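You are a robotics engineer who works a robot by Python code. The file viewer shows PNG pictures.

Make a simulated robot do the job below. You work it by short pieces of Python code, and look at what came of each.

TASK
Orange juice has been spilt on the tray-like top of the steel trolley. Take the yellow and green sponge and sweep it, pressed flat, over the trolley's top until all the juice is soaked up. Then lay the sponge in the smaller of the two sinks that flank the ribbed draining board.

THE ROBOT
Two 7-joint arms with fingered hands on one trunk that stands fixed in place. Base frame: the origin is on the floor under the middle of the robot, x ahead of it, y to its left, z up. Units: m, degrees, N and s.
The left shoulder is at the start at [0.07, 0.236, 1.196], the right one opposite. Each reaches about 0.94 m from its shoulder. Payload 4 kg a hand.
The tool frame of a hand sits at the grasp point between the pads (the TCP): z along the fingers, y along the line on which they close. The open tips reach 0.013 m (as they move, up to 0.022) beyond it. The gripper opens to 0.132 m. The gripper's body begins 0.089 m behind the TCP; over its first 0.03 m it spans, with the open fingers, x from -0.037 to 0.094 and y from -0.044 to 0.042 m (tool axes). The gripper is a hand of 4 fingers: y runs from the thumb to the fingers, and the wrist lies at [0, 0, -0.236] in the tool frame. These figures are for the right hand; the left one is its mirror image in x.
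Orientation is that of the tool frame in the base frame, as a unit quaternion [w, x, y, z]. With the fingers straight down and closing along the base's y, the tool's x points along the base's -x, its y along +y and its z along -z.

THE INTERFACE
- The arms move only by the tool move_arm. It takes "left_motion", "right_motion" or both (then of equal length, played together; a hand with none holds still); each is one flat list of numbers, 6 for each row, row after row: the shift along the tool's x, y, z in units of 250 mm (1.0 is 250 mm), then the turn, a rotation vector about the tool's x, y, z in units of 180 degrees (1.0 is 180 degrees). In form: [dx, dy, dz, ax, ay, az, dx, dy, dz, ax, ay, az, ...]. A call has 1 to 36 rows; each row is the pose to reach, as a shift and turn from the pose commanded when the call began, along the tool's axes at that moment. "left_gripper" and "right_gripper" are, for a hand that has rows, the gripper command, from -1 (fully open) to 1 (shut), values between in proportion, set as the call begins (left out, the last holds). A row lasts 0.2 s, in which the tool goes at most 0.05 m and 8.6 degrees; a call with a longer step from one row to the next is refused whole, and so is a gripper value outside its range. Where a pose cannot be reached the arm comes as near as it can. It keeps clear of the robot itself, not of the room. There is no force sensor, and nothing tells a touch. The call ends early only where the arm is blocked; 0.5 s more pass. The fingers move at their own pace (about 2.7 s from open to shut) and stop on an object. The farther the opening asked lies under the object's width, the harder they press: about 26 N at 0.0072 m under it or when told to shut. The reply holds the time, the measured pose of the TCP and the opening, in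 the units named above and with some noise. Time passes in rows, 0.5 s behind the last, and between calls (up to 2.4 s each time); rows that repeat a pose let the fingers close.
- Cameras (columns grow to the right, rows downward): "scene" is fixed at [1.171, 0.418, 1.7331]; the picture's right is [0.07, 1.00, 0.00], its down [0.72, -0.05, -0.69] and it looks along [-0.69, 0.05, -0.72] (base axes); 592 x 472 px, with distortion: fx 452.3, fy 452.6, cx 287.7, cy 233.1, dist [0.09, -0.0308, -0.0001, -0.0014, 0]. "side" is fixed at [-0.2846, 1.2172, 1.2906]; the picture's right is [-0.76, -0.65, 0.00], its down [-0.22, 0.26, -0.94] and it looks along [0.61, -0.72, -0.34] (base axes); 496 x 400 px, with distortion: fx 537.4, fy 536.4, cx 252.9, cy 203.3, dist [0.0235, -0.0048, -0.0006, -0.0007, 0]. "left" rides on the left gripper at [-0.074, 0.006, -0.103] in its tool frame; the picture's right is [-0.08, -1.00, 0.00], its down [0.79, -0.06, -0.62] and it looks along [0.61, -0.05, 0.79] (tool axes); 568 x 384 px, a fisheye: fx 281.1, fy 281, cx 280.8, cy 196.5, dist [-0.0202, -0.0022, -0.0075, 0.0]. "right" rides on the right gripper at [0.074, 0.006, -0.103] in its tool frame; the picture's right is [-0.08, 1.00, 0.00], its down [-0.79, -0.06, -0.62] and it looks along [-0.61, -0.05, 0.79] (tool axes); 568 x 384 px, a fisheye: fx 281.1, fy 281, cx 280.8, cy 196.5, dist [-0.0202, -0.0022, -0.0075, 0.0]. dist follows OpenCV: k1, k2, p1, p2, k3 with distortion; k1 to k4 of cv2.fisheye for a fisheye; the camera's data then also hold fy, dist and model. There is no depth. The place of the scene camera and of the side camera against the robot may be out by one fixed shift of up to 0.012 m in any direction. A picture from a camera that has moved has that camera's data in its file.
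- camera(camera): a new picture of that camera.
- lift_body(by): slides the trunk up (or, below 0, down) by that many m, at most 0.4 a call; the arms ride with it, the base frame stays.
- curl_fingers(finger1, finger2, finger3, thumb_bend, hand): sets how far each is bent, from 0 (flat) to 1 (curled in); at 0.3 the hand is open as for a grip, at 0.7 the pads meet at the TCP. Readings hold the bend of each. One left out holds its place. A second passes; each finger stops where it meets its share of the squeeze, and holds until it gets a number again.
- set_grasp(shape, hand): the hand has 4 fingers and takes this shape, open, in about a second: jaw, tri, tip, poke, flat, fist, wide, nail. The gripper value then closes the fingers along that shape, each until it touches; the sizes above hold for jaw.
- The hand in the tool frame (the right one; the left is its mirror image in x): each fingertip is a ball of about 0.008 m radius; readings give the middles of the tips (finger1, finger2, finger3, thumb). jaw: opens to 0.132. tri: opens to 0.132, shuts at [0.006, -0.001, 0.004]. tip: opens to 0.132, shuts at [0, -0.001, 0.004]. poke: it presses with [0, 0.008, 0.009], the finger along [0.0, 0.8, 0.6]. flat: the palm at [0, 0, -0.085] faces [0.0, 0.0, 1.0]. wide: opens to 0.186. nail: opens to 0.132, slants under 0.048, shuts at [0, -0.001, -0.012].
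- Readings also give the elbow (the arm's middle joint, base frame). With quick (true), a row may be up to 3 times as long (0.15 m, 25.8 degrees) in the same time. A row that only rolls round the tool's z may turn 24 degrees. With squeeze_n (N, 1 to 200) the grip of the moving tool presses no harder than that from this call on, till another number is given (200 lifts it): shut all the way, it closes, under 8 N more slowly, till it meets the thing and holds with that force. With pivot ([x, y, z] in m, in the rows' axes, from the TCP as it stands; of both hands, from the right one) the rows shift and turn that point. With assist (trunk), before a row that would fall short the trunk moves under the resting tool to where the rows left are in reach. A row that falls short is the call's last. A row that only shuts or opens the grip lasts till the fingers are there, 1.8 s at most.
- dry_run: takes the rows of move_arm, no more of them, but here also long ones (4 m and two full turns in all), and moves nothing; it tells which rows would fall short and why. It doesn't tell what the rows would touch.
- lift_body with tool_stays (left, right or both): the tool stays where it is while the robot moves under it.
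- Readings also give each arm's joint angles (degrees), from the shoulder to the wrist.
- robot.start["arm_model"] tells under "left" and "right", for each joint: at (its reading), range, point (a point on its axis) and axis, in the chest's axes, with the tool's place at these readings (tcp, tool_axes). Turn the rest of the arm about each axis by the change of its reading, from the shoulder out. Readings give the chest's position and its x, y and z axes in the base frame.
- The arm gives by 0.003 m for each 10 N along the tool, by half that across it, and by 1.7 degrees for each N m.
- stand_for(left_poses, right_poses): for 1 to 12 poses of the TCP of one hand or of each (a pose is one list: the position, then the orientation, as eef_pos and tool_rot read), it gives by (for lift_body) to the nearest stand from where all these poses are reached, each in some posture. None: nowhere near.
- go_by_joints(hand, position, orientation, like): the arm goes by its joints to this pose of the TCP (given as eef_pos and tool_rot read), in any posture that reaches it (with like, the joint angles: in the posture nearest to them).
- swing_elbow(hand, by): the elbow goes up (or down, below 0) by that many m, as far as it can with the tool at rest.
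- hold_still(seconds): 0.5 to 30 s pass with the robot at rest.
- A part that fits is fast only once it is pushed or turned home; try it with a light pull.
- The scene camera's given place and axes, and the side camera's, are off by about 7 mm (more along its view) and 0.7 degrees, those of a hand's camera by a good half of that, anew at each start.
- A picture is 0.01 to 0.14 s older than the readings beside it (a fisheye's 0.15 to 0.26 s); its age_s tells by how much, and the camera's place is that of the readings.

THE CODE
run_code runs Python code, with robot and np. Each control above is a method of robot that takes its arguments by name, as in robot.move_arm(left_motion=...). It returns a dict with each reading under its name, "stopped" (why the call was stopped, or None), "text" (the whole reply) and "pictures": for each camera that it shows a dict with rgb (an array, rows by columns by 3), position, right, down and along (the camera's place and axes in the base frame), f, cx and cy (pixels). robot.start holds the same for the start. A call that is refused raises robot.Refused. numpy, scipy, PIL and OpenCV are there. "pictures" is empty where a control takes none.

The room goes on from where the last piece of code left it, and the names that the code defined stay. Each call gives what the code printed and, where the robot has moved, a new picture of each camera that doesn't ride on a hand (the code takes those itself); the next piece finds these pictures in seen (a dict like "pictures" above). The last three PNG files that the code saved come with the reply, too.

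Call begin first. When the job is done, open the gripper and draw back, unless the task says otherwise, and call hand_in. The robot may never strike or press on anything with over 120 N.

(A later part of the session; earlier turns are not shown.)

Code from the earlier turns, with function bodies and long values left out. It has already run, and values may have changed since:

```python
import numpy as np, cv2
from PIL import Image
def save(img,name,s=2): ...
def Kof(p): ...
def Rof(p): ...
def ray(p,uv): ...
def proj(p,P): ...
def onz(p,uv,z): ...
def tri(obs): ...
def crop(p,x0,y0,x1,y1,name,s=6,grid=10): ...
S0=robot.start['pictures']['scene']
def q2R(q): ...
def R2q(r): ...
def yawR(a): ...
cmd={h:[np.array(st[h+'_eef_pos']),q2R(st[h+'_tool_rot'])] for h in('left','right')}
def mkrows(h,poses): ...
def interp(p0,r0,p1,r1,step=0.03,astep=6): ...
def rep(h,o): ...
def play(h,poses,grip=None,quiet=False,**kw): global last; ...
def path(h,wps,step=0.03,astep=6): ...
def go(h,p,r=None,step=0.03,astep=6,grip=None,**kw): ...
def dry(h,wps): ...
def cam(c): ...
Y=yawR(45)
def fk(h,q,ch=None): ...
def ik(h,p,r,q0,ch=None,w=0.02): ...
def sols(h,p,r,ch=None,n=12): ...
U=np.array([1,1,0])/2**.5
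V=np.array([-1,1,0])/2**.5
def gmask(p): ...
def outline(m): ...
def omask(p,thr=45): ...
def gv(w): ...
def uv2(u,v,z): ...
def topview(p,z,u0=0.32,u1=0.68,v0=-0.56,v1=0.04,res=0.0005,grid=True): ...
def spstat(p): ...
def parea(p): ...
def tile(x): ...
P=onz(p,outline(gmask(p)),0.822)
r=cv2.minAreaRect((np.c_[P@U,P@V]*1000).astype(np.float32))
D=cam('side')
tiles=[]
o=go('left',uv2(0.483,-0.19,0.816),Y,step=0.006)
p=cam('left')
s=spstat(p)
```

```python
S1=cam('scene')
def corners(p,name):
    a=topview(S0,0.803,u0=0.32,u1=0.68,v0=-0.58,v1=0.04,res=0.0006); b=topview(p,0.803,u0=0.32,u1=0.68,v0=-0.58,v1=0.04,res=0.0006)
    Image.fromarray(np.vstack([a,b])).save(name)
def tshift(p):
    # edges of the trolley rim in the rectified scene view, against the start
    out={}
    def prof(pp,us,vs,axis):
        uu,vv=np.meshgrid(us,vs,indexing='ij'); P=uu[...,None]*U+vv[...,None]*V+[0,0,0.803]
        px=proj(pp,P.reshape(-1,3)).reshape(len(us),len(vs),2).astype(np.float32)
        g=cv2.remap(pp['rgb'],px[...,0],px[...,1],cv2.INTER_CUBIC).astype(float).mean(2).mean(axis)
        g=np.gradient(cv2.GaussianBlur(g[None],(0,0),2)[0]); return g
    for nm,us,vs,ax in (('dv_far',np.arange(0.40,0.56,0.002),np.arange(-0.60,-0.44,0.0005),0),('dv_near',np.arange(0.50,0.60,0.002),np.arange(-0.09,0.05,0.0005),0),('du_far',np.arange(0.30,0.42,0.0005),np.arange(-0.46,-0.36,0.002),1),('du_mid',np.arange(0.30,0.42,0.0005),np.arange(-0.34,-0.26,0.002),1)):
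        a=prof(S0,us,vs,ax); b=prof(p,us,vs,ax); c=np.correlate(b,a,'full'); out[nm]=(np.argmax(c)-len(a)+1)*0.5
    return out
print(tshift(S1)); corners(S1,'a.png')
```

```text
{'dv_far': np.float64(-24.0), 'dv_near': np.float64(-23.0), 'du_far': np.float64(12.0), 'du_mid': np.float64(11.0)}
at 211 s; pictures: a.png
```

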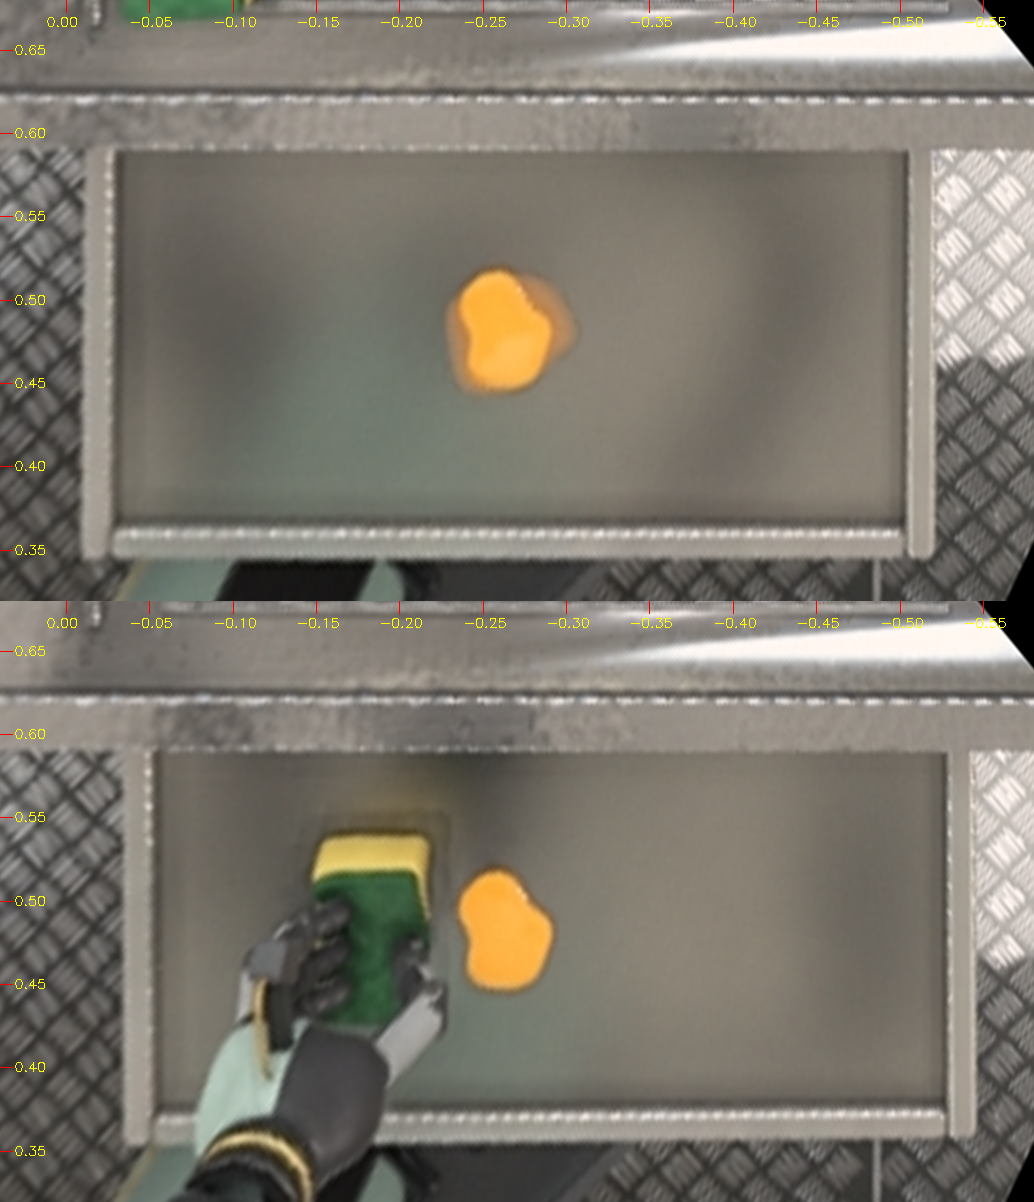

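```python
for k in range(1,5):
    o=go('left',uv2(0.483,-0.19+0.009*k,0.816),Y,step=0.003)
    print(tshift(cam('scene')))
p=cam('left'); save(p['rgb'],'l.png')
```

```text
left t 211.6 pos [0.4722 0.2141 0.8238] err mm [2.7 0.6 7.8] rot err [ 0.3  -0.12 -0.08] w 0.0216 stop None
{'dv_far': np.float64(-24.0), 'dv_near': np.float64(-23.0), 'du_far': np.float64(12.0), 'du_mid': np.float64(11.0)}
left t 212.7 pos [0.4664 0.2191 0.8245] err mm [ 3.2 -0.8  8.5] rot err [ 0.24 -0.27  0.03] w 0.0225 stop None
{'dv_far': np.float64(-24.0), 'dv_near': np.float64(-23.0), 'du_far': np.float64(12.0), 'du_mid': np.float64(11.0)}
left t 213.7 pos [0.4617 0.2241 0.8227] err mm [ 4.9 -2.2  6.7] rot err [-0.08 -0.41 -0.08] w 0.0219 stop None
{'dv_far': np.float64(-24.0), 'dv_near': np.float64(-23.0), 'du_far': np.float64(11.5), 'du_mid': np.float64(10.5)}
left t 214.8 pos [0.4547 0.231  0.8229] err mm [ 4.3 -1.6  6.9] rot err [-0.04 -0.51 -0.08] w 0.0214 stop None
{'dv_far': np.float64(-20.0), 'dv_near': np.float64(-19.5), 'du_far': np.float64(10.0), 'du_mid': np.float64(9.0)}
at 215 s; pictures: scene, side, l.png
```

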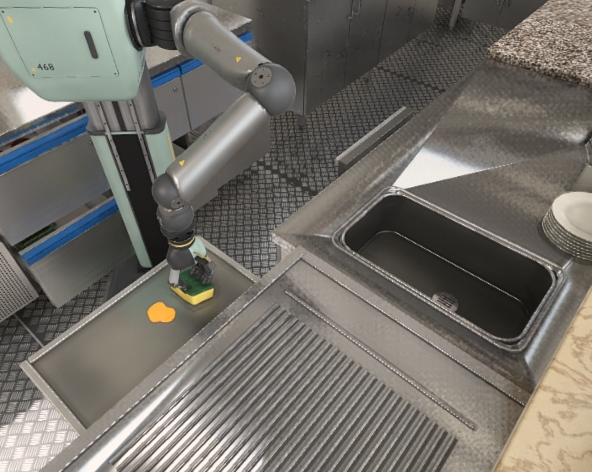

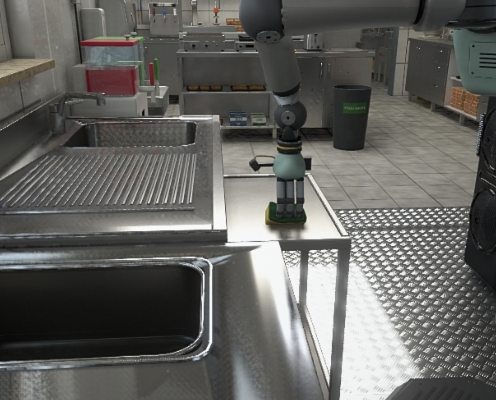

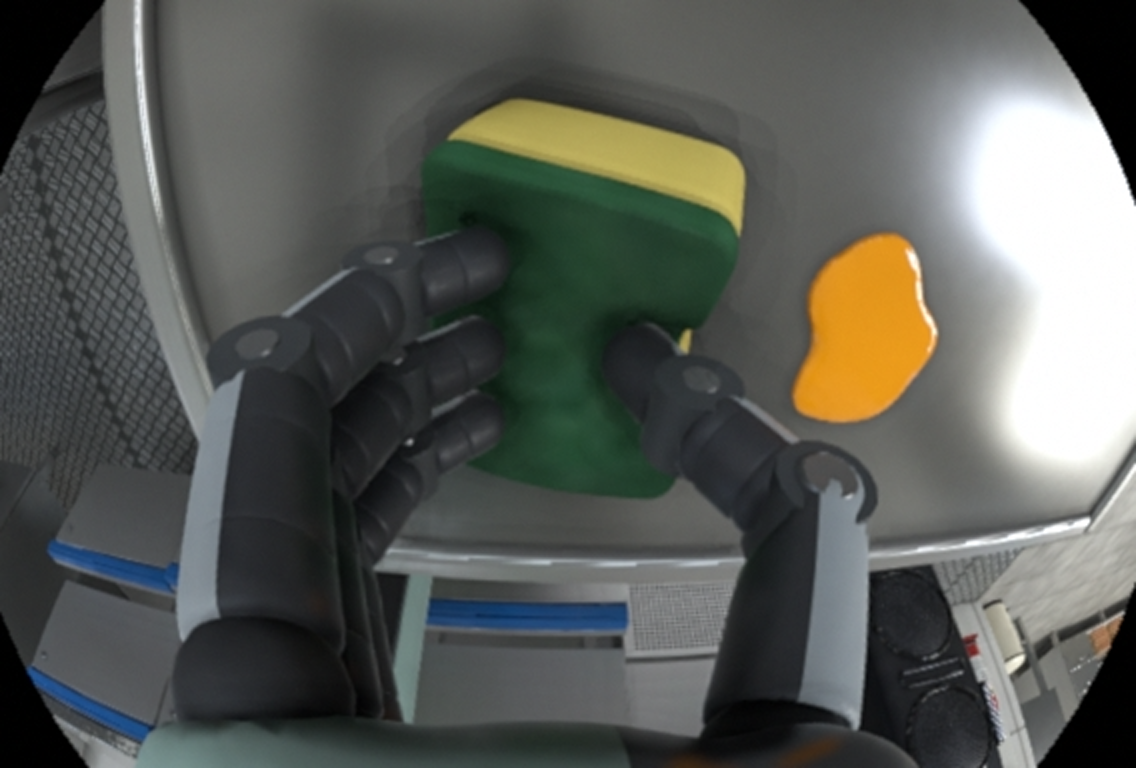

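```python
u,v=0.483,-0.154
for k in range(8):
    t=tshift(cam('scene')); dv=(t['dv_far']+t['dv_near'])/2000
    if dv>-0.001: break
    s=min(-dv,0.007); v+=s; u-=s*0.5
    o=go('left',uv2(u,v,0.816),Y,step=0.003)
    print(tshift(cam('scene')))
p=cam('left'); save(p['rgb'],'l.png')
```

```text
left t 216.0 pos [0.4449 0.2346 0.823 ] err mm [ 1.9 -0.5  7. ] rot err [-0.12 -0.3  -0.23] w 0.0251 stop None
{'dv_far': np.float64(-13.5), 'dv_near': np.float64(-13.0), 'du_far': np.float64(6.5), 'du_mid': np.float64(6.0)}
left t 217.5 pos [0.4395 0.2355 0.8224] err mm [ 3.9 -2.1  6.4] rot err [-0.04 -0.51 -0.08] w 0.0223 stop None
{'dv_far': np.float64(-8.5), 'dv_near': np.float64(-8.0), 'du_far': np.float64(4.0), 'du_mid': np.float64(3.5)}
left t 218.9 pos [0.4311 0.239  0.8233] err mm [ 2.9 -1.1  7.3] rot err [-0.08 -0.41 -0.08] w 0.0223 stop None
{'dv_far': np.float64(1.5), 'dv_near': np.float64(1.5), 'du_far': np.float64(-1.5), 'du_mid': np.float64(-1.5)}
at 219 s; pictures: scene, side, l.png
```

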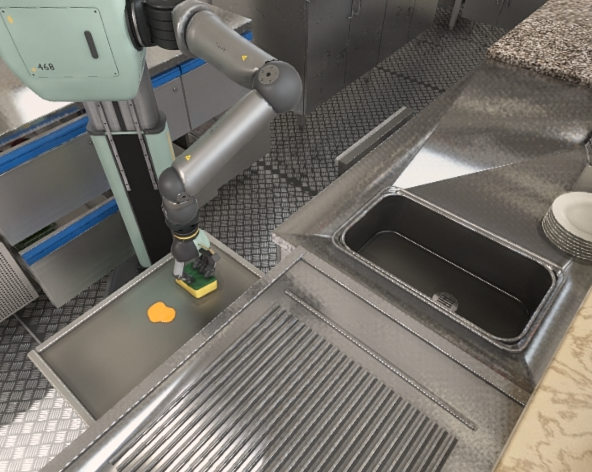

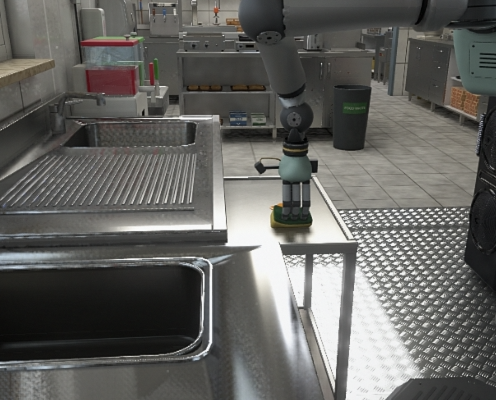

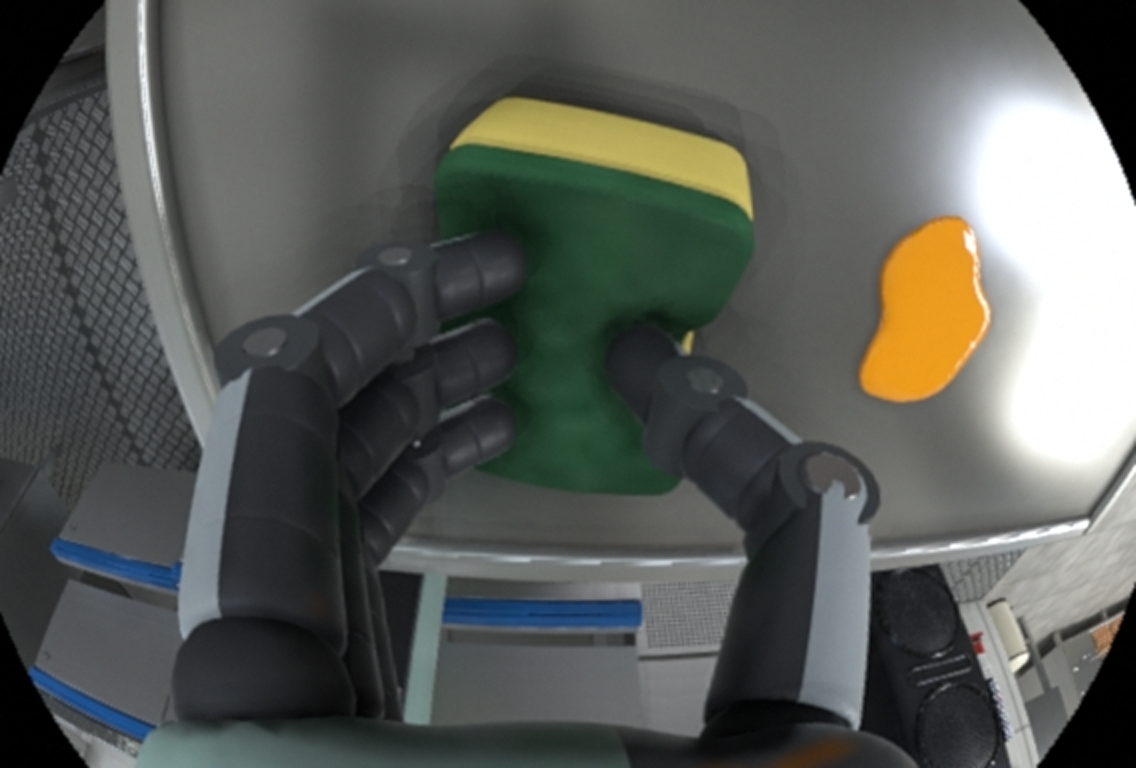

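```python
o=go('left',uv2(u+0.003,v-0.009,0.819),Y,step=0.003)
o=go('left',uv2(u+0.003,v-0.009,0.85),Y,step=0.004)
o=play('left',[tuple(cmd['left'])]*6,grip=gv(0.09))
o=robot.hold_still(seconds=0.5)
print(tshift(cam('scene')))
p=cam('left'); save(p['rgb'],'l.png')
def sprect(p,z=0.8215):
    P=onz(p,outline(gmask(p)),z); (cu,cv_),(a,b),an=cv2.minAreaRect((np.c_[P@U,P@V]*1000).astype(np.float32))
    if a<b: a,b,an=b,a,an-90
    an=(an+90)%180-90
    return cu/1000,cv_/1000,a,b,an
print(sprect(p))
```

```text
left t 220.0 pos [0.4377 0.2355 0.8259] err mm [ 1.1 -0.3  6.9] rot err [ 0.11  0.04 -0.08] w 0.0223 stop None
left t 221.9 pos [0.4361 0.2356 0.8507] err mm [-0.5 -0.2  0.7] rot err [ 0.06  0.15 -0.08] w 0.0215 stop None
left t 224.7 pos [0.4362 0.2356 0.8506] err mm [-0.4 -0.2  0.6] rot err [ 0.06  0.15 -0.08] w 0.0882 stop None
{'dv_far': np.float64(1.5), 'dv_near': np.float64(1.5), 'du_far': np.float64(-1.5), 'du_mid': np.float64(-1.5)}
(0.47672964477539065, -0.14007672119140624, 95.07196044921875, 64.82485961914062, -0.14388275146484375)
at 225 s; pictures: scene, side, l.png
```

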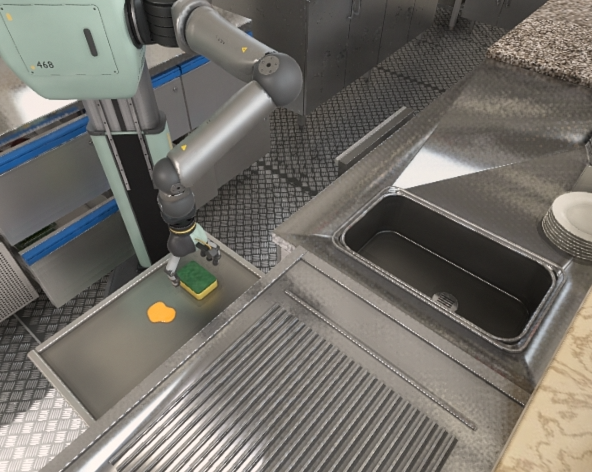

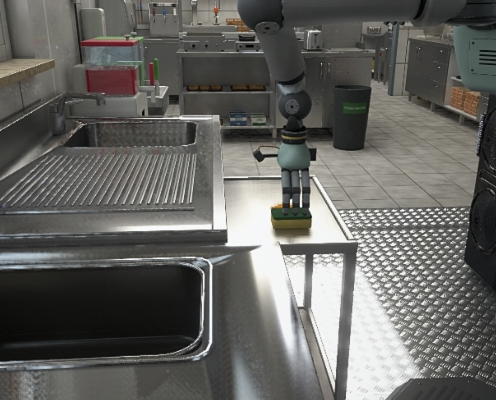

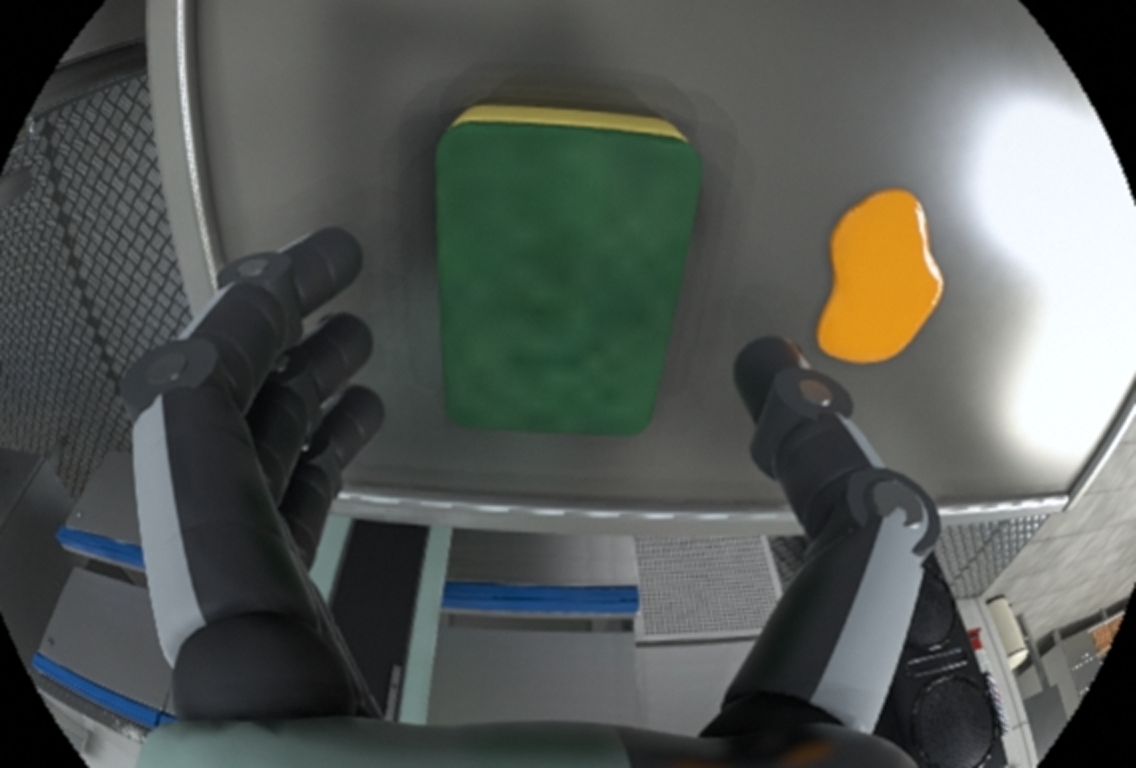

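```python
o=play('left',path('left',[(uv2(0.477,-0.141,0.85),Y)])*7,grip=gv(0.022))
o=go('left',uv2(0.477,-0.141,0.836),Y,step=0.005)
o=go('left',uv2(0.477,-0.141,0.827),Y,step=0.003)
o=go('left',uv2(0.478,-0.17,0.827),Y,step=0.006)
t=tshift(cam('scene')); print(t)
if abs(t['dv_near'])<4:
    o=go('left',uv2(0.481,-0.262,0.827),Y,step=0.008)
    o=go('left',uv2(0.481,-0.259,0.827),Y,step=0.008)
    print(tshift(cam('scene')))
    o=go('left',uv2(0.481,-0.259,0.817),Y,step=0.003)
    o=robot.hold_still(seconds=2)
    o=go('left',uv2(0.481-0.022,-0.259-0.011,0.817),Y,step=0.005)
    print(tshift(cam('scene')))
p=cam('left'); save(p['rgb'],'l.png')
```

```text
left t 227.1 pos [0.4366 0.2378 0.8509] err mm [-0.4  0.2  0.9] rot err [ 0.06  0.15 -0.08] w 0.0259 stop None
left t 228.1 pos [0.4367 0.2387 0.837 ] err mm [-0.3  1.1  1. ] rot err [ 0.06  0.15 -0.08] w 0.0227 stop None
left t 229.2 pos [0.4378 0.2379 0.8307] err mm [0.8 0.3 3.7] rot err [ 0.21  0.09 -0.08] w 0.0221 stop None
left t 230.7 pos [0.458  0.2188 0.8297] err mm [-0.2  1.   2.7] rot err [0.38 0.28 0.03] w 0.0216 stop None
{'dv_far': np.float64(-13.0), 'dv_near': np.float64(-12.5), 'du_far': np.float64(6.0), 'du_mid': np.float64(5.5)}
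at 231 s; pictures: scene, side, l.png
```

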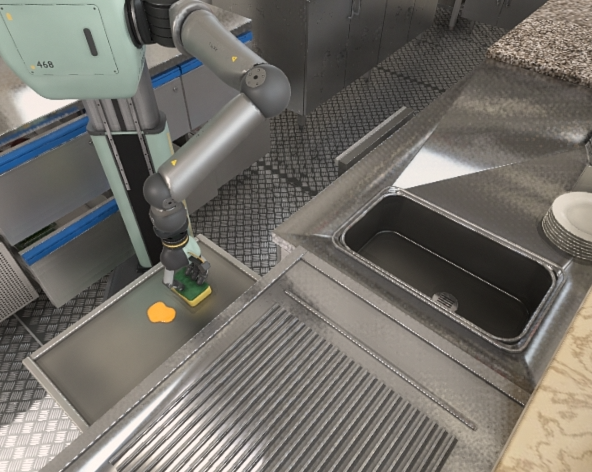

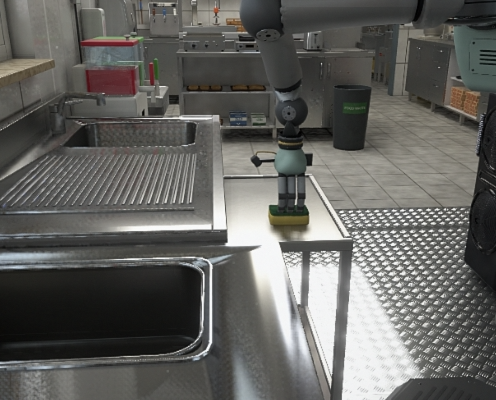

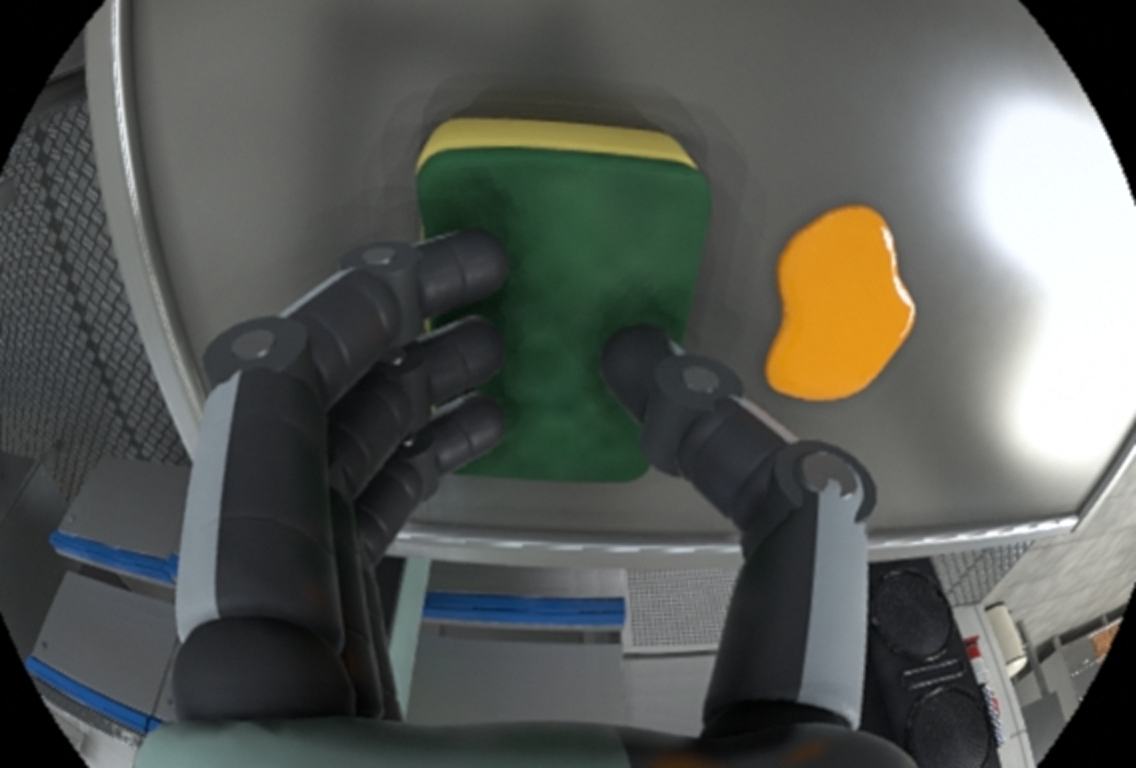

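```python
u,v=0.478,-0.17
for k in range(10):
    t=tshift(cam('scene')); dv=(t['dv_far']+t['dv_near'])/2000; print(t)
    if dv>-0.0012: break
    s=min(max(-dv*0.7,0.003),0.006); v+=s; u-=s*0.5
    o=go('left',uv2(u,v,0.826),Y,step=0.002,quiet=True)
rep('left',o)
p=cam('left'); save(p['rgb'],'l.png')
```

```text
{'dv_far': np.float64(-13.0), 'dv_near': np.float64(-12.5), 'du_far': np.float64(6.0), 'du_mid': np.float64(5.5)}
{'dv_far': np.float64(-13.0), 'dv_near': np.float64(-12.5), 'du_far': np.float64(6.0), 'du_mid': np.float64(5.5)}
{'dv_far': np.float64(-13.0), 'dv_near': np.float64(-12.5), 'du_far': np.float64(6.0), 'du_mid': np.float64(5.5)}
{'dv_far': np.float64(-13.0), 'dv_near': np.float64(-12.5), 'du_far': np.float64(6.0), 'du_mid': np.float64(5.5)}
{'dv_far': np.float64(-12.5), 'dv_near': np.float64(-12.0), 'du_far': np.float64(6.0), 'du_mid': np.float64(5.5)}
{'dv_far': np.float64(-12.0), 'dv_near': np.float64(-12.0), 'du_far': np.float64(5.5), 'du_mid': np.float64(5.0)}
{'dv_far': np.float64(-9.5), 'dv_near': np.float64(-9.0), 'du_far': np.float64(4.0), 'du_mid': np.float64(4.0)}
{'dv_far': np.float64(-8.0), 'dv_near': np.float64(-7.5), 'du_far': np.float64(3.5), 'du_mid': np.float64(3.0)}
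{'dv_far': np.float64(-0.5), 'dv_near': np.float64(-0.5), 'du_far': np.float64(-0.5), 'du_mid': np.float64(-0.5)}
left t 240.1 pos [0.4098 0.2335 0.8301] err mm [ 1.9 -1.1  4.1] rot err [-0.02 -0.26 -0.08] w 0.0191 stop None
at 240 s; pictures: scene, side, l.png
```

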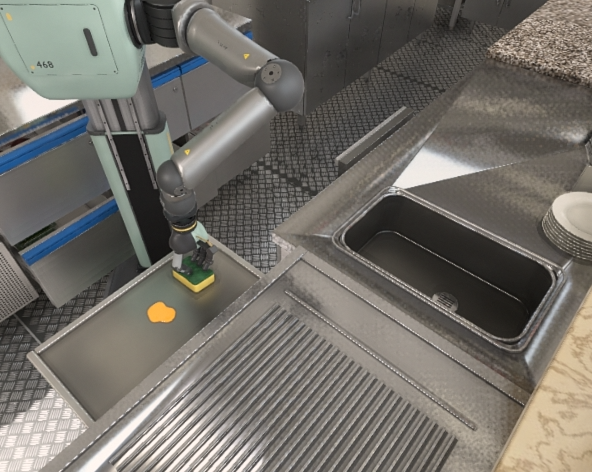

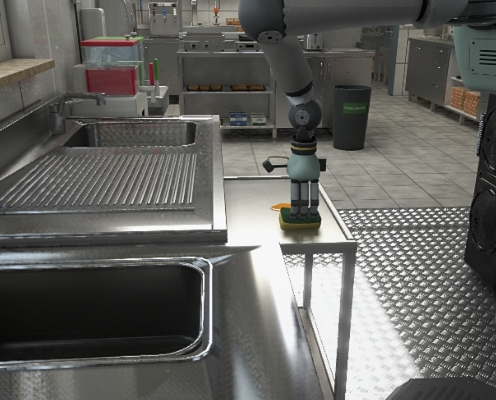

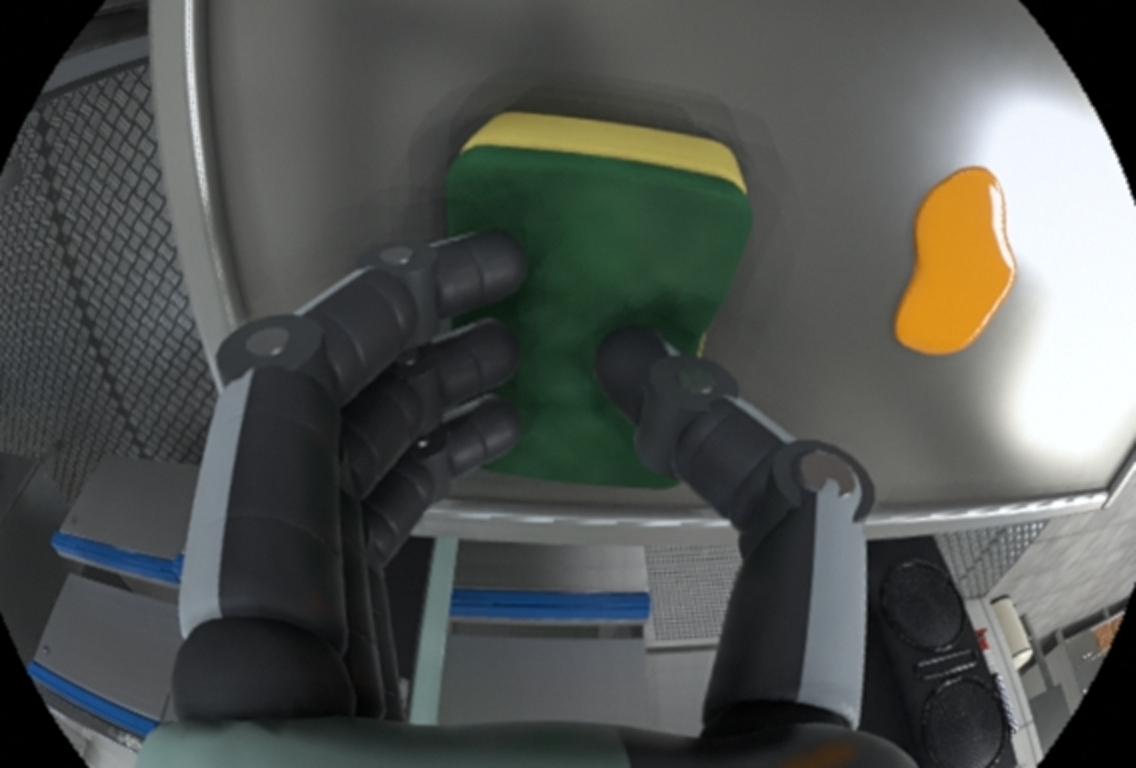

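```python
o=go('left',uv2(u+0.002,v-0.005,0.829),Y,step=0.003)
o=go('left',uv2(u+0.002,v-0.005,0.85),Y,step=0.004)
o=play('left',[tuple(cmd['left'])]*7,grip=gv(0.088))
o=robot.hold_still(seconds=0.5)
print(tshift(cam('scene')))
def regrip(zg=0.817,w=0.046):
    global o
    p=cam('left'); cu,cv_,a,b,an=sprect(p); print('sponge',cu,cv_,a,b,an)
    r=yawR(45+an)
    o=go('left',uv2(cu,cv_-0.001,0.845),r,step=0.01,quiet=True)
    o=go('left',uv2(cu,cv_-0.001,zg),r,step=0.005,quiet=True)
    o=play('left',[tuple(cmd['left'])]*8,grip=gv(w),squeeze_n=18,quiet=True)
    o=robot.hold_still(seconds=1.0); rep('left',o)
    return cu,cv_
cu,cv_=regrip()
o=go('left',uv2(cu,cv_,0.835),Y,step=0.005)
o=go('left',uv2(0.481,-0.259,0.835),Y,step=0.02)
o=go('left',uv2(0.481,-0.259,0.816),Y,step=0.004)
o=play('left',[tuple(cmd['left'])]*5,grip=gv(0.08))
o=go('left',uv2(0.481,-0.259,0.85),Y,step=0.01)
o=robot.hold_still(seconds=0.5)
p=cam('left'); save(p['rgb'],'l.png'); print(sprect(p)); print(tshift(cam('scene')))
```

```text
left t 241.3 pos [0.4123 0.232  0.8304] err mm [-0.6 -0.4  1.4] rot err [-0.04  0.11 -0.08] w 0.0192 stop None
left t 242.8 pos [0.4124 0.2329 0.8515] err mm [-0.5  0.5  1.5] rot err [ 0.02  0.26 -0.08] w 0.0242 stop None
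left t 246.0 pos [0.4127 0.2328 0.8512] err mm [-0.2  0.4  1.2] rot err [ 0.02  0.26 -0.08] w 0.0865 stop None
{'dv_far': np.float64(-0.5), 'dv_near': np.float64(0.0), 'du_far': np.float64(-0.5), 'du_mid': np.float64(-0.5)}
sponge 0.4557373046875 -0.13317404174804687 93.34458923339844 63.52289962768555 0.3903651237487793
left t 252.4 pos [0.4174 0.2284 0.8174] err mm [0.3 1.  0.4] rot err [ 0.11  0.04 -0.11] w 0.044 stop None
left t 253.4 pos [0.4168 0.228  0.8355] err mm [ 0.4 -0.1  0.5] rot err [-0.04  0.11 -0.08] w 0.044 stop None
left t 255.4 pos [0.523  0.1563 0.8349] err mm [-0.3 -0.7 -0.1] rot err [ 0.    0.   -0.08] w 0.044 stop None
left t 256.9 pos [0.5234 0.1574 0.8151] err mm [ 0.1  0.4 -0.9] rot err [ 0.    0.   -0.08] w 0.0439 stop None
left t 258.6 pos [0.5234 0.1569 0.8147] err mm [ 0.1 -0.1 -1.3] rot err [ 0.11  0.04 -0.08] w 0.0801 stop None
left t 259.9 pos [0.5229 0.1574 0.851 ] err mm [-0.4  0.4  1. ] rot err [ 0.    0.   -0.08] w 0.0801 stop None
(0.4798799743652344, -0.262447998046875, 94.32051086425781, 64.15351867675781, -0.5606155395507812)
{'dv_far': np.float64(-0.5), 'dv_near': np.float64(0.0), 'du_far': np.float64(-0.5), 'du_mid': np.float64(-0.5)}
at 260 s; pictures: scene, side, l.png
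```

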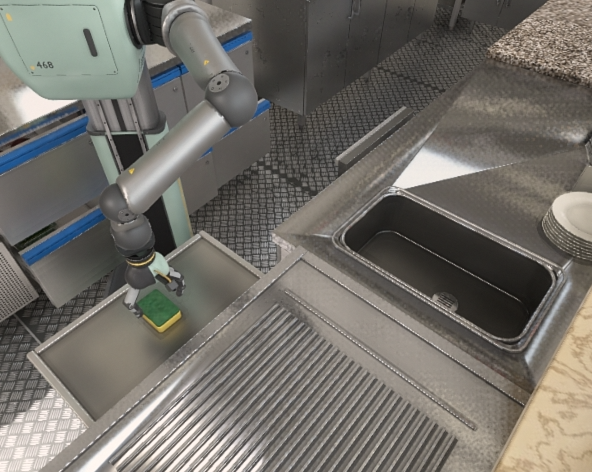

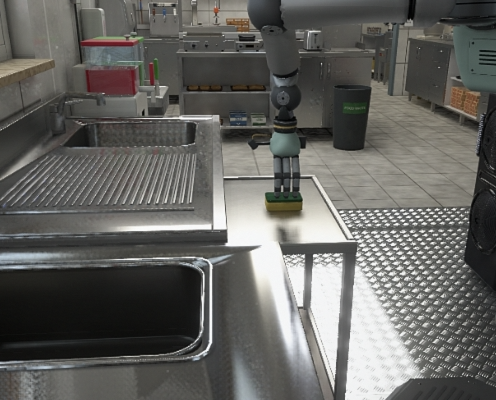

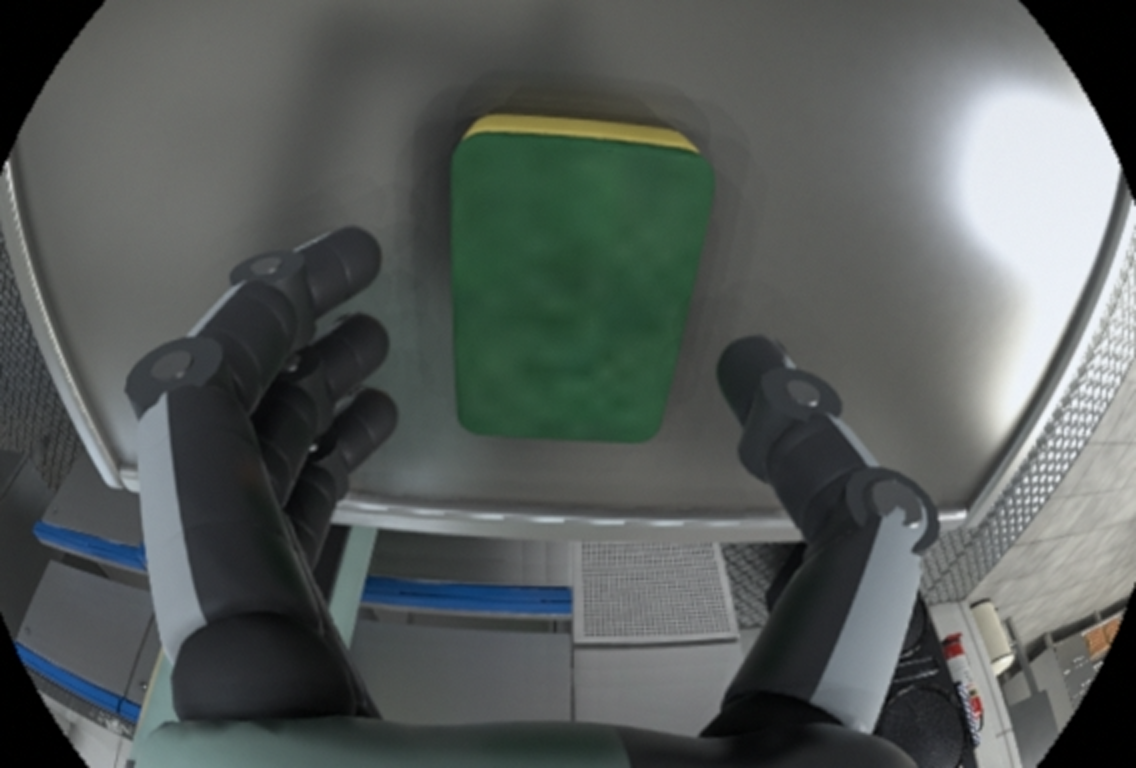

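```python
cu,cv_=0.480,-0.263
o=play('left',path('left',[(uv2(cu,cv_,0.85),Y)])*7,grip=gv(0.022))
o=go('left',uv2(cu,cv_,0.836),Y,step=0.005)
o=go('left',uv2(cu,cv_,0.820),Y,step=0.003)
o=robot.hold_still(seconds=2)
def at(s,z=0.820): return uv2(cu+0.894*s,cv_+0.447*s,z)
for s in (-0.012,-0.024,-0.036):
    o=go('left',at(s),Y,step=0.004)
    t=tshift(cam('scene')); print(t)
    if max(abs(x) for x in t.values())>5: break
p=cam('left'); save(p['rgb'],'l.png'); Image.fromarray(tile(cam('scene'))).save('b.png')
```

```text
left t 262.2 pos [0.5262 0.153  0.8494] err mm [ 0.8 -0.4 -0.6] rot err [ 0.11  0.04 -0.08] w 0.023 stop None
left t 263.3 pos [0.5241 0.1527 0.8367] err mm [-1.3 -0.7  0.7] rot err [ 0.15 -0.06 -0.08] w 0.0214 stop None
left t 264.8 pos [0.5242 0.1533 0.8247] err mm [-1.2 -0.1  4.7] rot err [ 0.15 -0.06 -0.08] w 0.0221 stop None
left t 267.8 pos [0.5235 0.1452 0.8253] err mm [1.9 3.1 5.3] rot err [ 0.3  -0.12 -0.08] w 0.0238 stop None
{'dv_far': np.float64(-0.5), 'dv_near': np.float64(0.0), 'du_far': np.float64(-0.5), 'du_mid': np.float64(-0.5)}
left t 268.9 pos [0.522  0.1329 0.8255] err mm [4.2 2.2 5.5] rot err [ 0.45 -0.19 -0.18] w 0.0205 stop None
{'dv_far': np.float64(-0.5), 'dv_near': np.float64(0.0), 'du_far': np.float64(-0.5), 'du_mid': np.float64(-0.5)}
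left t 269.8 pos [0.5163 0.122  0.8257] err mm [2.3 2.7 5.7] rot err [ 0.45 -0.19 -0.18] w 0.023 stop None
{'dv_far': np.float64(-0.5), 'dv_near': np.float64(-0.5), 'du_far': np.float64(-0.5), 'du_mid': np.float64(-0.5)}
at 270 s; pictures: scene, side, l.png, b.png
```

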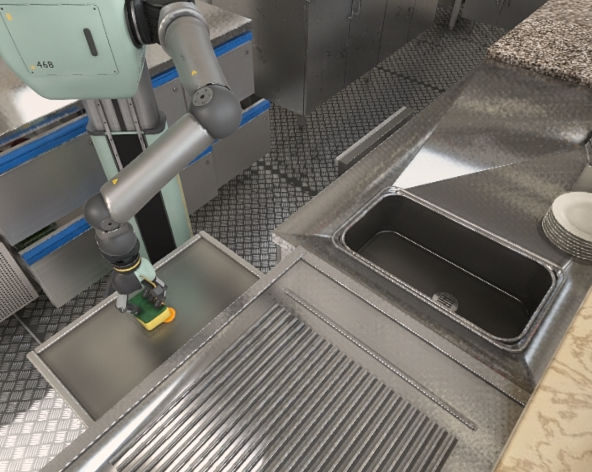

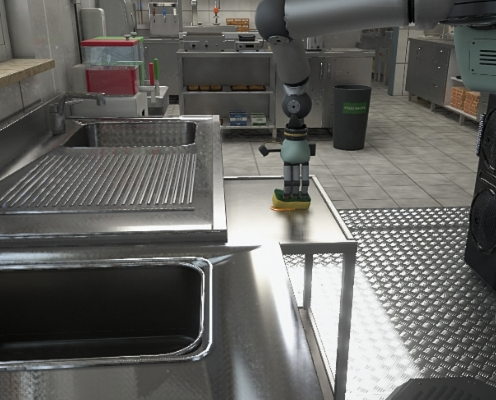

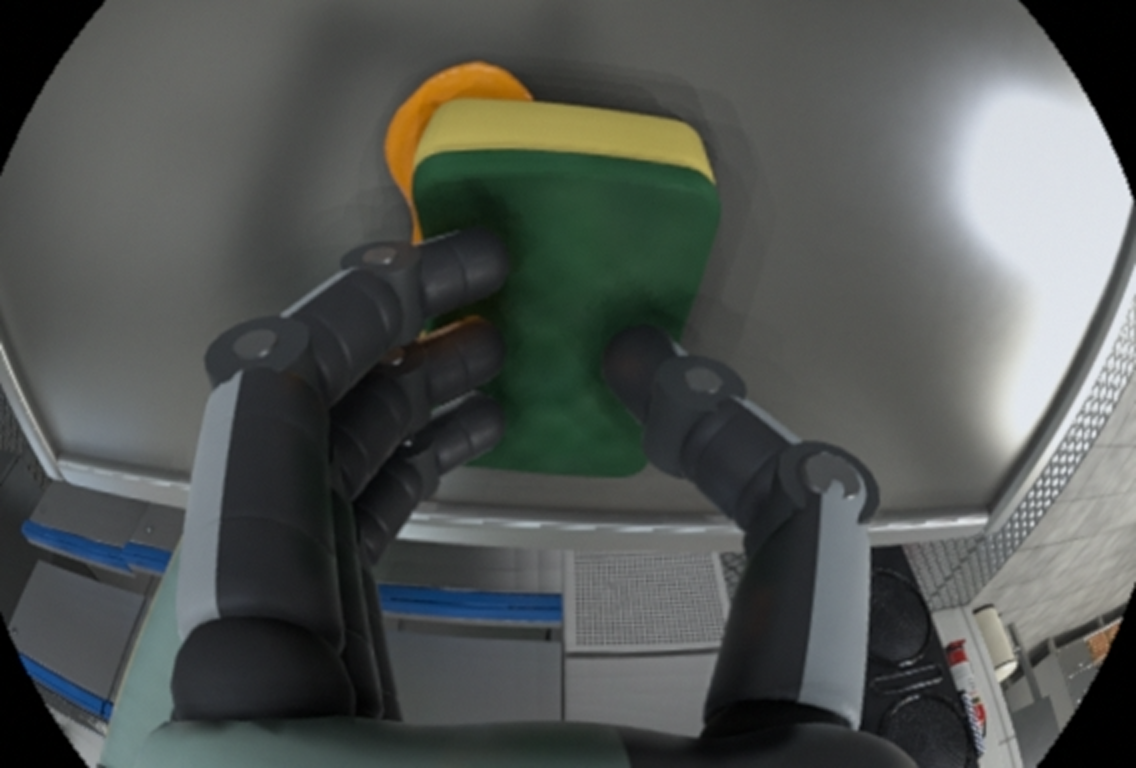

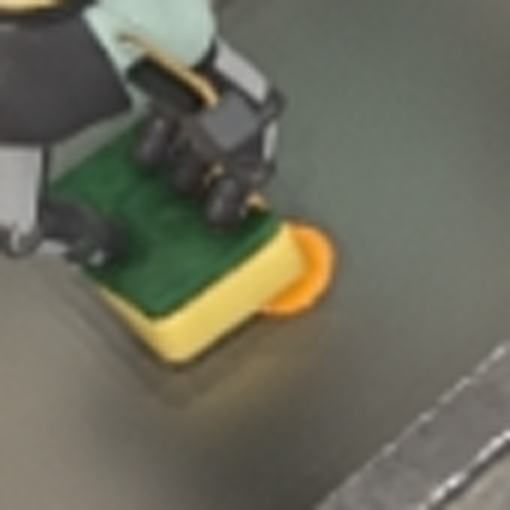

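```python
tiles=[]; ok=True
for z in (0.820,0.815):
    o=go('left',at(-0.036,z),Y,step=0.003)
    for s in (0.055,-0.055,0.055,-0.055):
        o=go('left',at(s,z),Y,step=0.012)
        S=cam('scene'); t=tshift(S); print(t)
        if max(abs(x) for x in t.values())>6: ok=False; break
    tiles.append(tile(S))
    if not ok: break
p=cam('left'); save(p['rgb'],'l.png'); Image.fromarray(np.hstack(tiles)).save('b.png')
```

```text
left t 270.1 pos [0.5163 0.122  0.8257] err mm [2.3 2.7 5.7] rot err [ 0.45 -0.19 -0.18] w 0.023 stop None
left t 272.2 pos [0.5419 0.2013 0.827 ] err mm [-0.9 -4.3  7. ] rot err [-0.51  0.04 -0.33] w 0.021 stop None
{'dv_far': np.float64(-0.5), 'dv_near': np.float64(0.0), 'du_far': np.float64(-0.5), 'du_mid': np.float64(-0.5)}
left t 274.8 pos [0.5122 0.1032 0.8266] err mm [4.2 1.9 6.6] rot err [ 0.56 -0.14 -0.08] w 0.021 stop None
{'dv_far': np.float64(-0.5), 'dv_near': np.float64(-0.5), 'du_far': np.float64(-0.5), 'du_mid': np.float64(-0.5)}
left t 277.2 pos [0.5417 0.2016 0.8258] err mm [-1.1 -4.   5.8] rot err [-0.57 -0.11 -0.23] w 0.0216 stop None
{'dv_far': np.float64(-0.5), 'dv_near': np.float64(0.0), 'du_far': np.float64(-0.5), 'du_mid': np.float64(-0.5)}
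left t 280.1 pos [0.5105 0.1027 0.8252] err mm [2.5 1.4 5.2] rot err [ 0.45 -0.19 -0.08] w 0.0219 stop None
{'dv_far': np.float64(-0.5), 'dv_near': np.float64(-0.5), 'du_far': np.float64(-0.5), 'du_mid': np.float64(-0.5)}
left t 281.9 pos [0.5154 0.1151 0.8234] err mm [ 1.4 -4.2  8.4] rot err [-0.32 -0.13 -0.23] w 0.022 stop None
left t 283.9 pos [0.5432 0.1998 0.8233] err mm [ 0.4 -5.8  8.3] rot err [-0.72 -0.05 -0.23] w 0.0219 stop None
{'dv_far': np.float64(-0.5), 'dv_near': np.float64(0.0), 'du_far': np.float64(-0.5), 'du_mid': np.float64(-0.5)}
left t 286.3 pos [0.5109 0.1056 0.8215] err mm [2.9 4.3 6.5] rot err [ 0.55 -0.14  0.03] w 0.0222 stop None
{'dv_far': np.float64(-0.5), 'dv_near': np.float64(-0.5), 'du_far': np.float64(-0.5), 'du_mid': np.float64(-1.0)}
left t 288.8 pos [0.5436 0.1999 0.8225] err mm [ 0.8 -5.7  7.5] rot err [-0.68 -0.16 -0.33] w 0.0214 stop None
{'dv_far': np.float64(-0.5), 'dv_near': np.float64(0.0), 'du_far': np.float64(-0.5), 'du_mid': np.float64(-0.5)}
left t 291.1 pos [0.5108 0.1051 0.8221] err mm [2.8 3.8 7.1] rot err [ 0.64 -0.35  0.03] w 0.0214 stop None
{'dv_far': np.float64(-0.5), 'dv_near': np.float64(-0.5), 'du_far': np.float64(-0.5), 'du_mid': np.float64(-1.0)}
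at 291 s; pictures: scene, side, l.png, b.png
```

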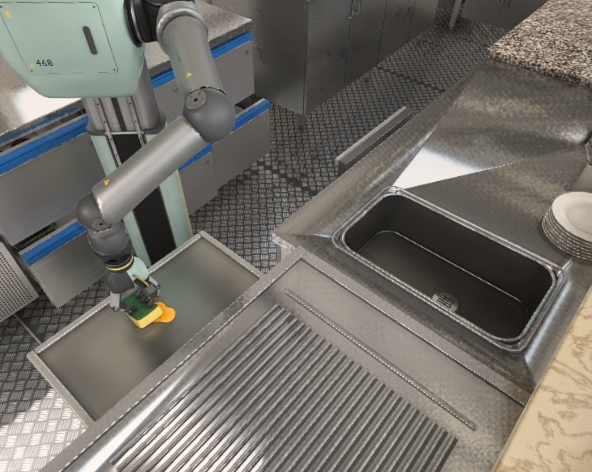

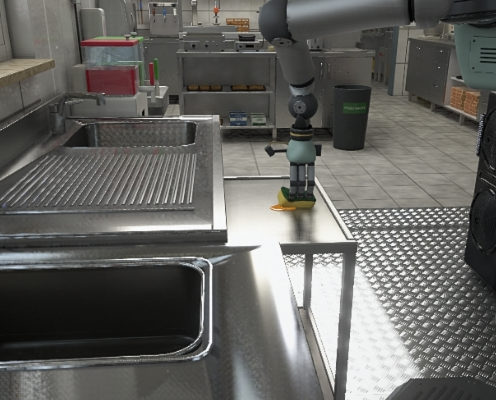

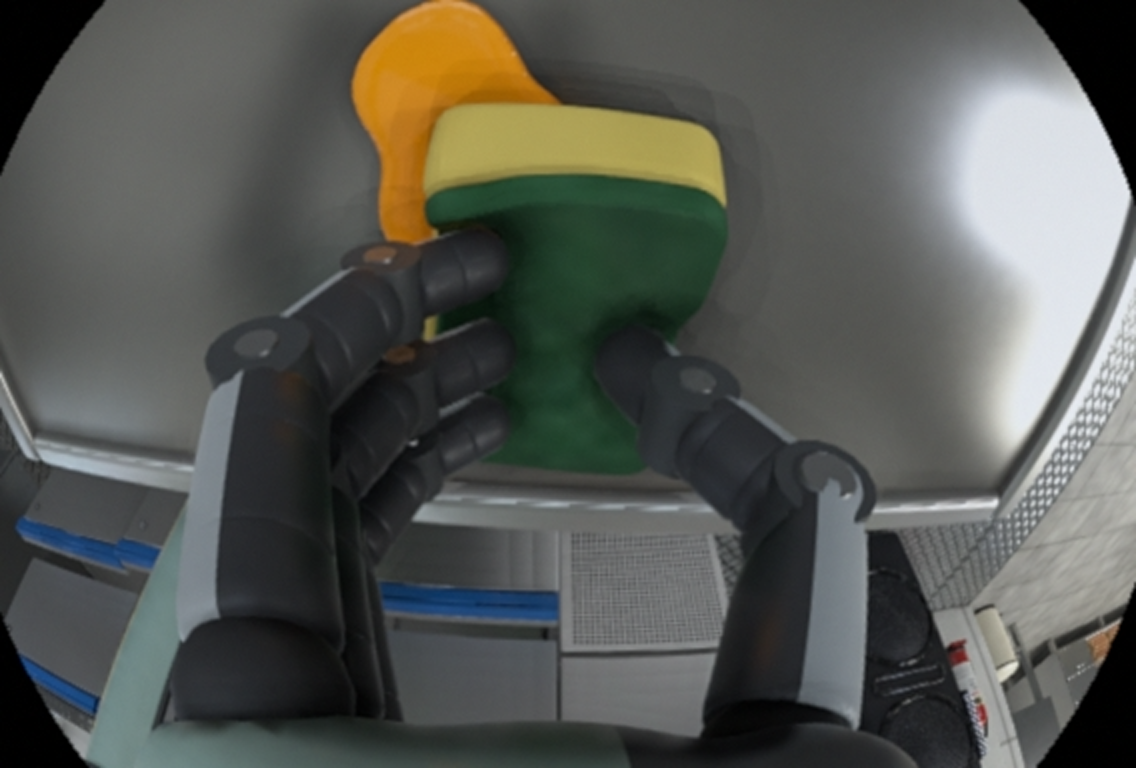

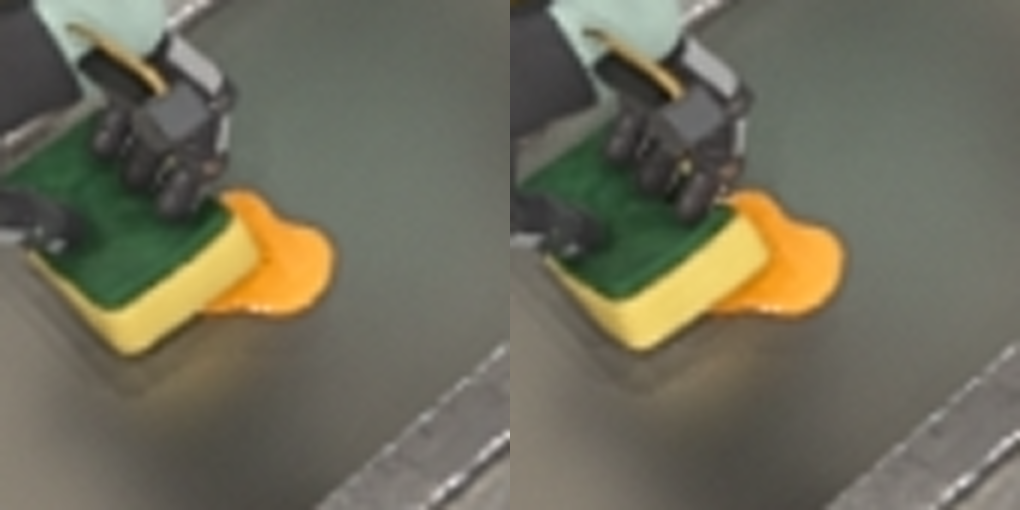

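```python
o=go('left',at(-0.04,0.822),Y,step=0.004)
o=go('left',at(-0.04,0.85),Y,step=0.004)
o=play('left',[tuple(cmd['left'])]*7,grip=gv(0.088))
o=robot.hold_still(seconds=0.5)
cu2,cv2_=regrip()
o=go('left',uv2(cu2,cv2_,0.86),Y,step=0.008)
o=go('left',uv2(0.48,-0.10,1.0),Y,step=0.025)
o=robot.hold_still(seconds=0.5)
S=cam('scene'); print(tshift(S),parea(S))
def chroma(im):
    f=cv2.GaussianBlur(im.astype(np.float32),(0,0),2); c=(f[...,0]-f[...,2])/(f.mean(2)+10)
    return cv2.applyColorMap(np.clip((c+0.05)*600,0,255).astype(np.uint8),cv2.COLORMAP_TURBO)[...,::-1]
p=cam('left'); save(p['rgb'],'l.png')
a=topview(S,0.80,res=0.0006); b=topview(S0,0.80,res=0.0006)
Image.fromarray(np.vstack([chroma(b),chroma(a)])).save('a.png')
print(o['left_joint angles'],o['right_joint angles'],o['right_eef_pos'],o['chest position'])
```

```text
left t 292.4 pos [0.5143 0.1162 0.827 ] err mm [1.6 0.7 5. ] rot err [ 0.09 -0.21 -0.08] w 0.0211 stop None
left t 294.2 pos [0.5126 0.1154 0.8508] err mm [-0.1 -0.1  0.8] rot err [ 0.    0.   -0.08] w 0.0221 stop None
left t 297.0 pos [0.5129 0.1155 0.8506] err mm [ 0.2 -0.   0.6] rot err [ 0.    0.   -0.08] w 0.0851 stop None
sponge 0.4423978271484375 -0.2815311279296875 94.24798583984375 64.20953369140625 -0.8013687133789062
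left t 303.4 pos [0.5121 0.1122 0.817 ] err mm [-0.5 -0.8  0. ] rot err [0.   0.   0.21] w 0.0433 stop None
left t 305.0 pos [0.5116 0.112  0.8601] err mm [-0.3 -1.7  0.1] rot err [ 0.    0.   -0.18] w 0.0433 stop None
left t 307.6 pos [0.4132 0.2682 0.9998] err mm [ 3.1 -0.5 -0.2] rot err [-0.11 -0.04 -0.18] w 0.0433 stop None
{'dv_far': np.float64(-0.5), 'dv_near': np.float64(-0.5), 'du_far': np.float64(-0.5), 'du_mid': np.float64(-0.5)} (406, array([250., 184.,  80.]))
[112.8, 55.7, -119.6, 128.4, -74.0, 3.4, -65.2] [157.7, 41.7, -129.3, 119.1, -79.3, 45.8, 64.5] [0.4202, -0.2502, 1.2607] [0.004, -0.0002, 1.3198]
at 308 s; pictures: scene, side, l.png, a.png
```

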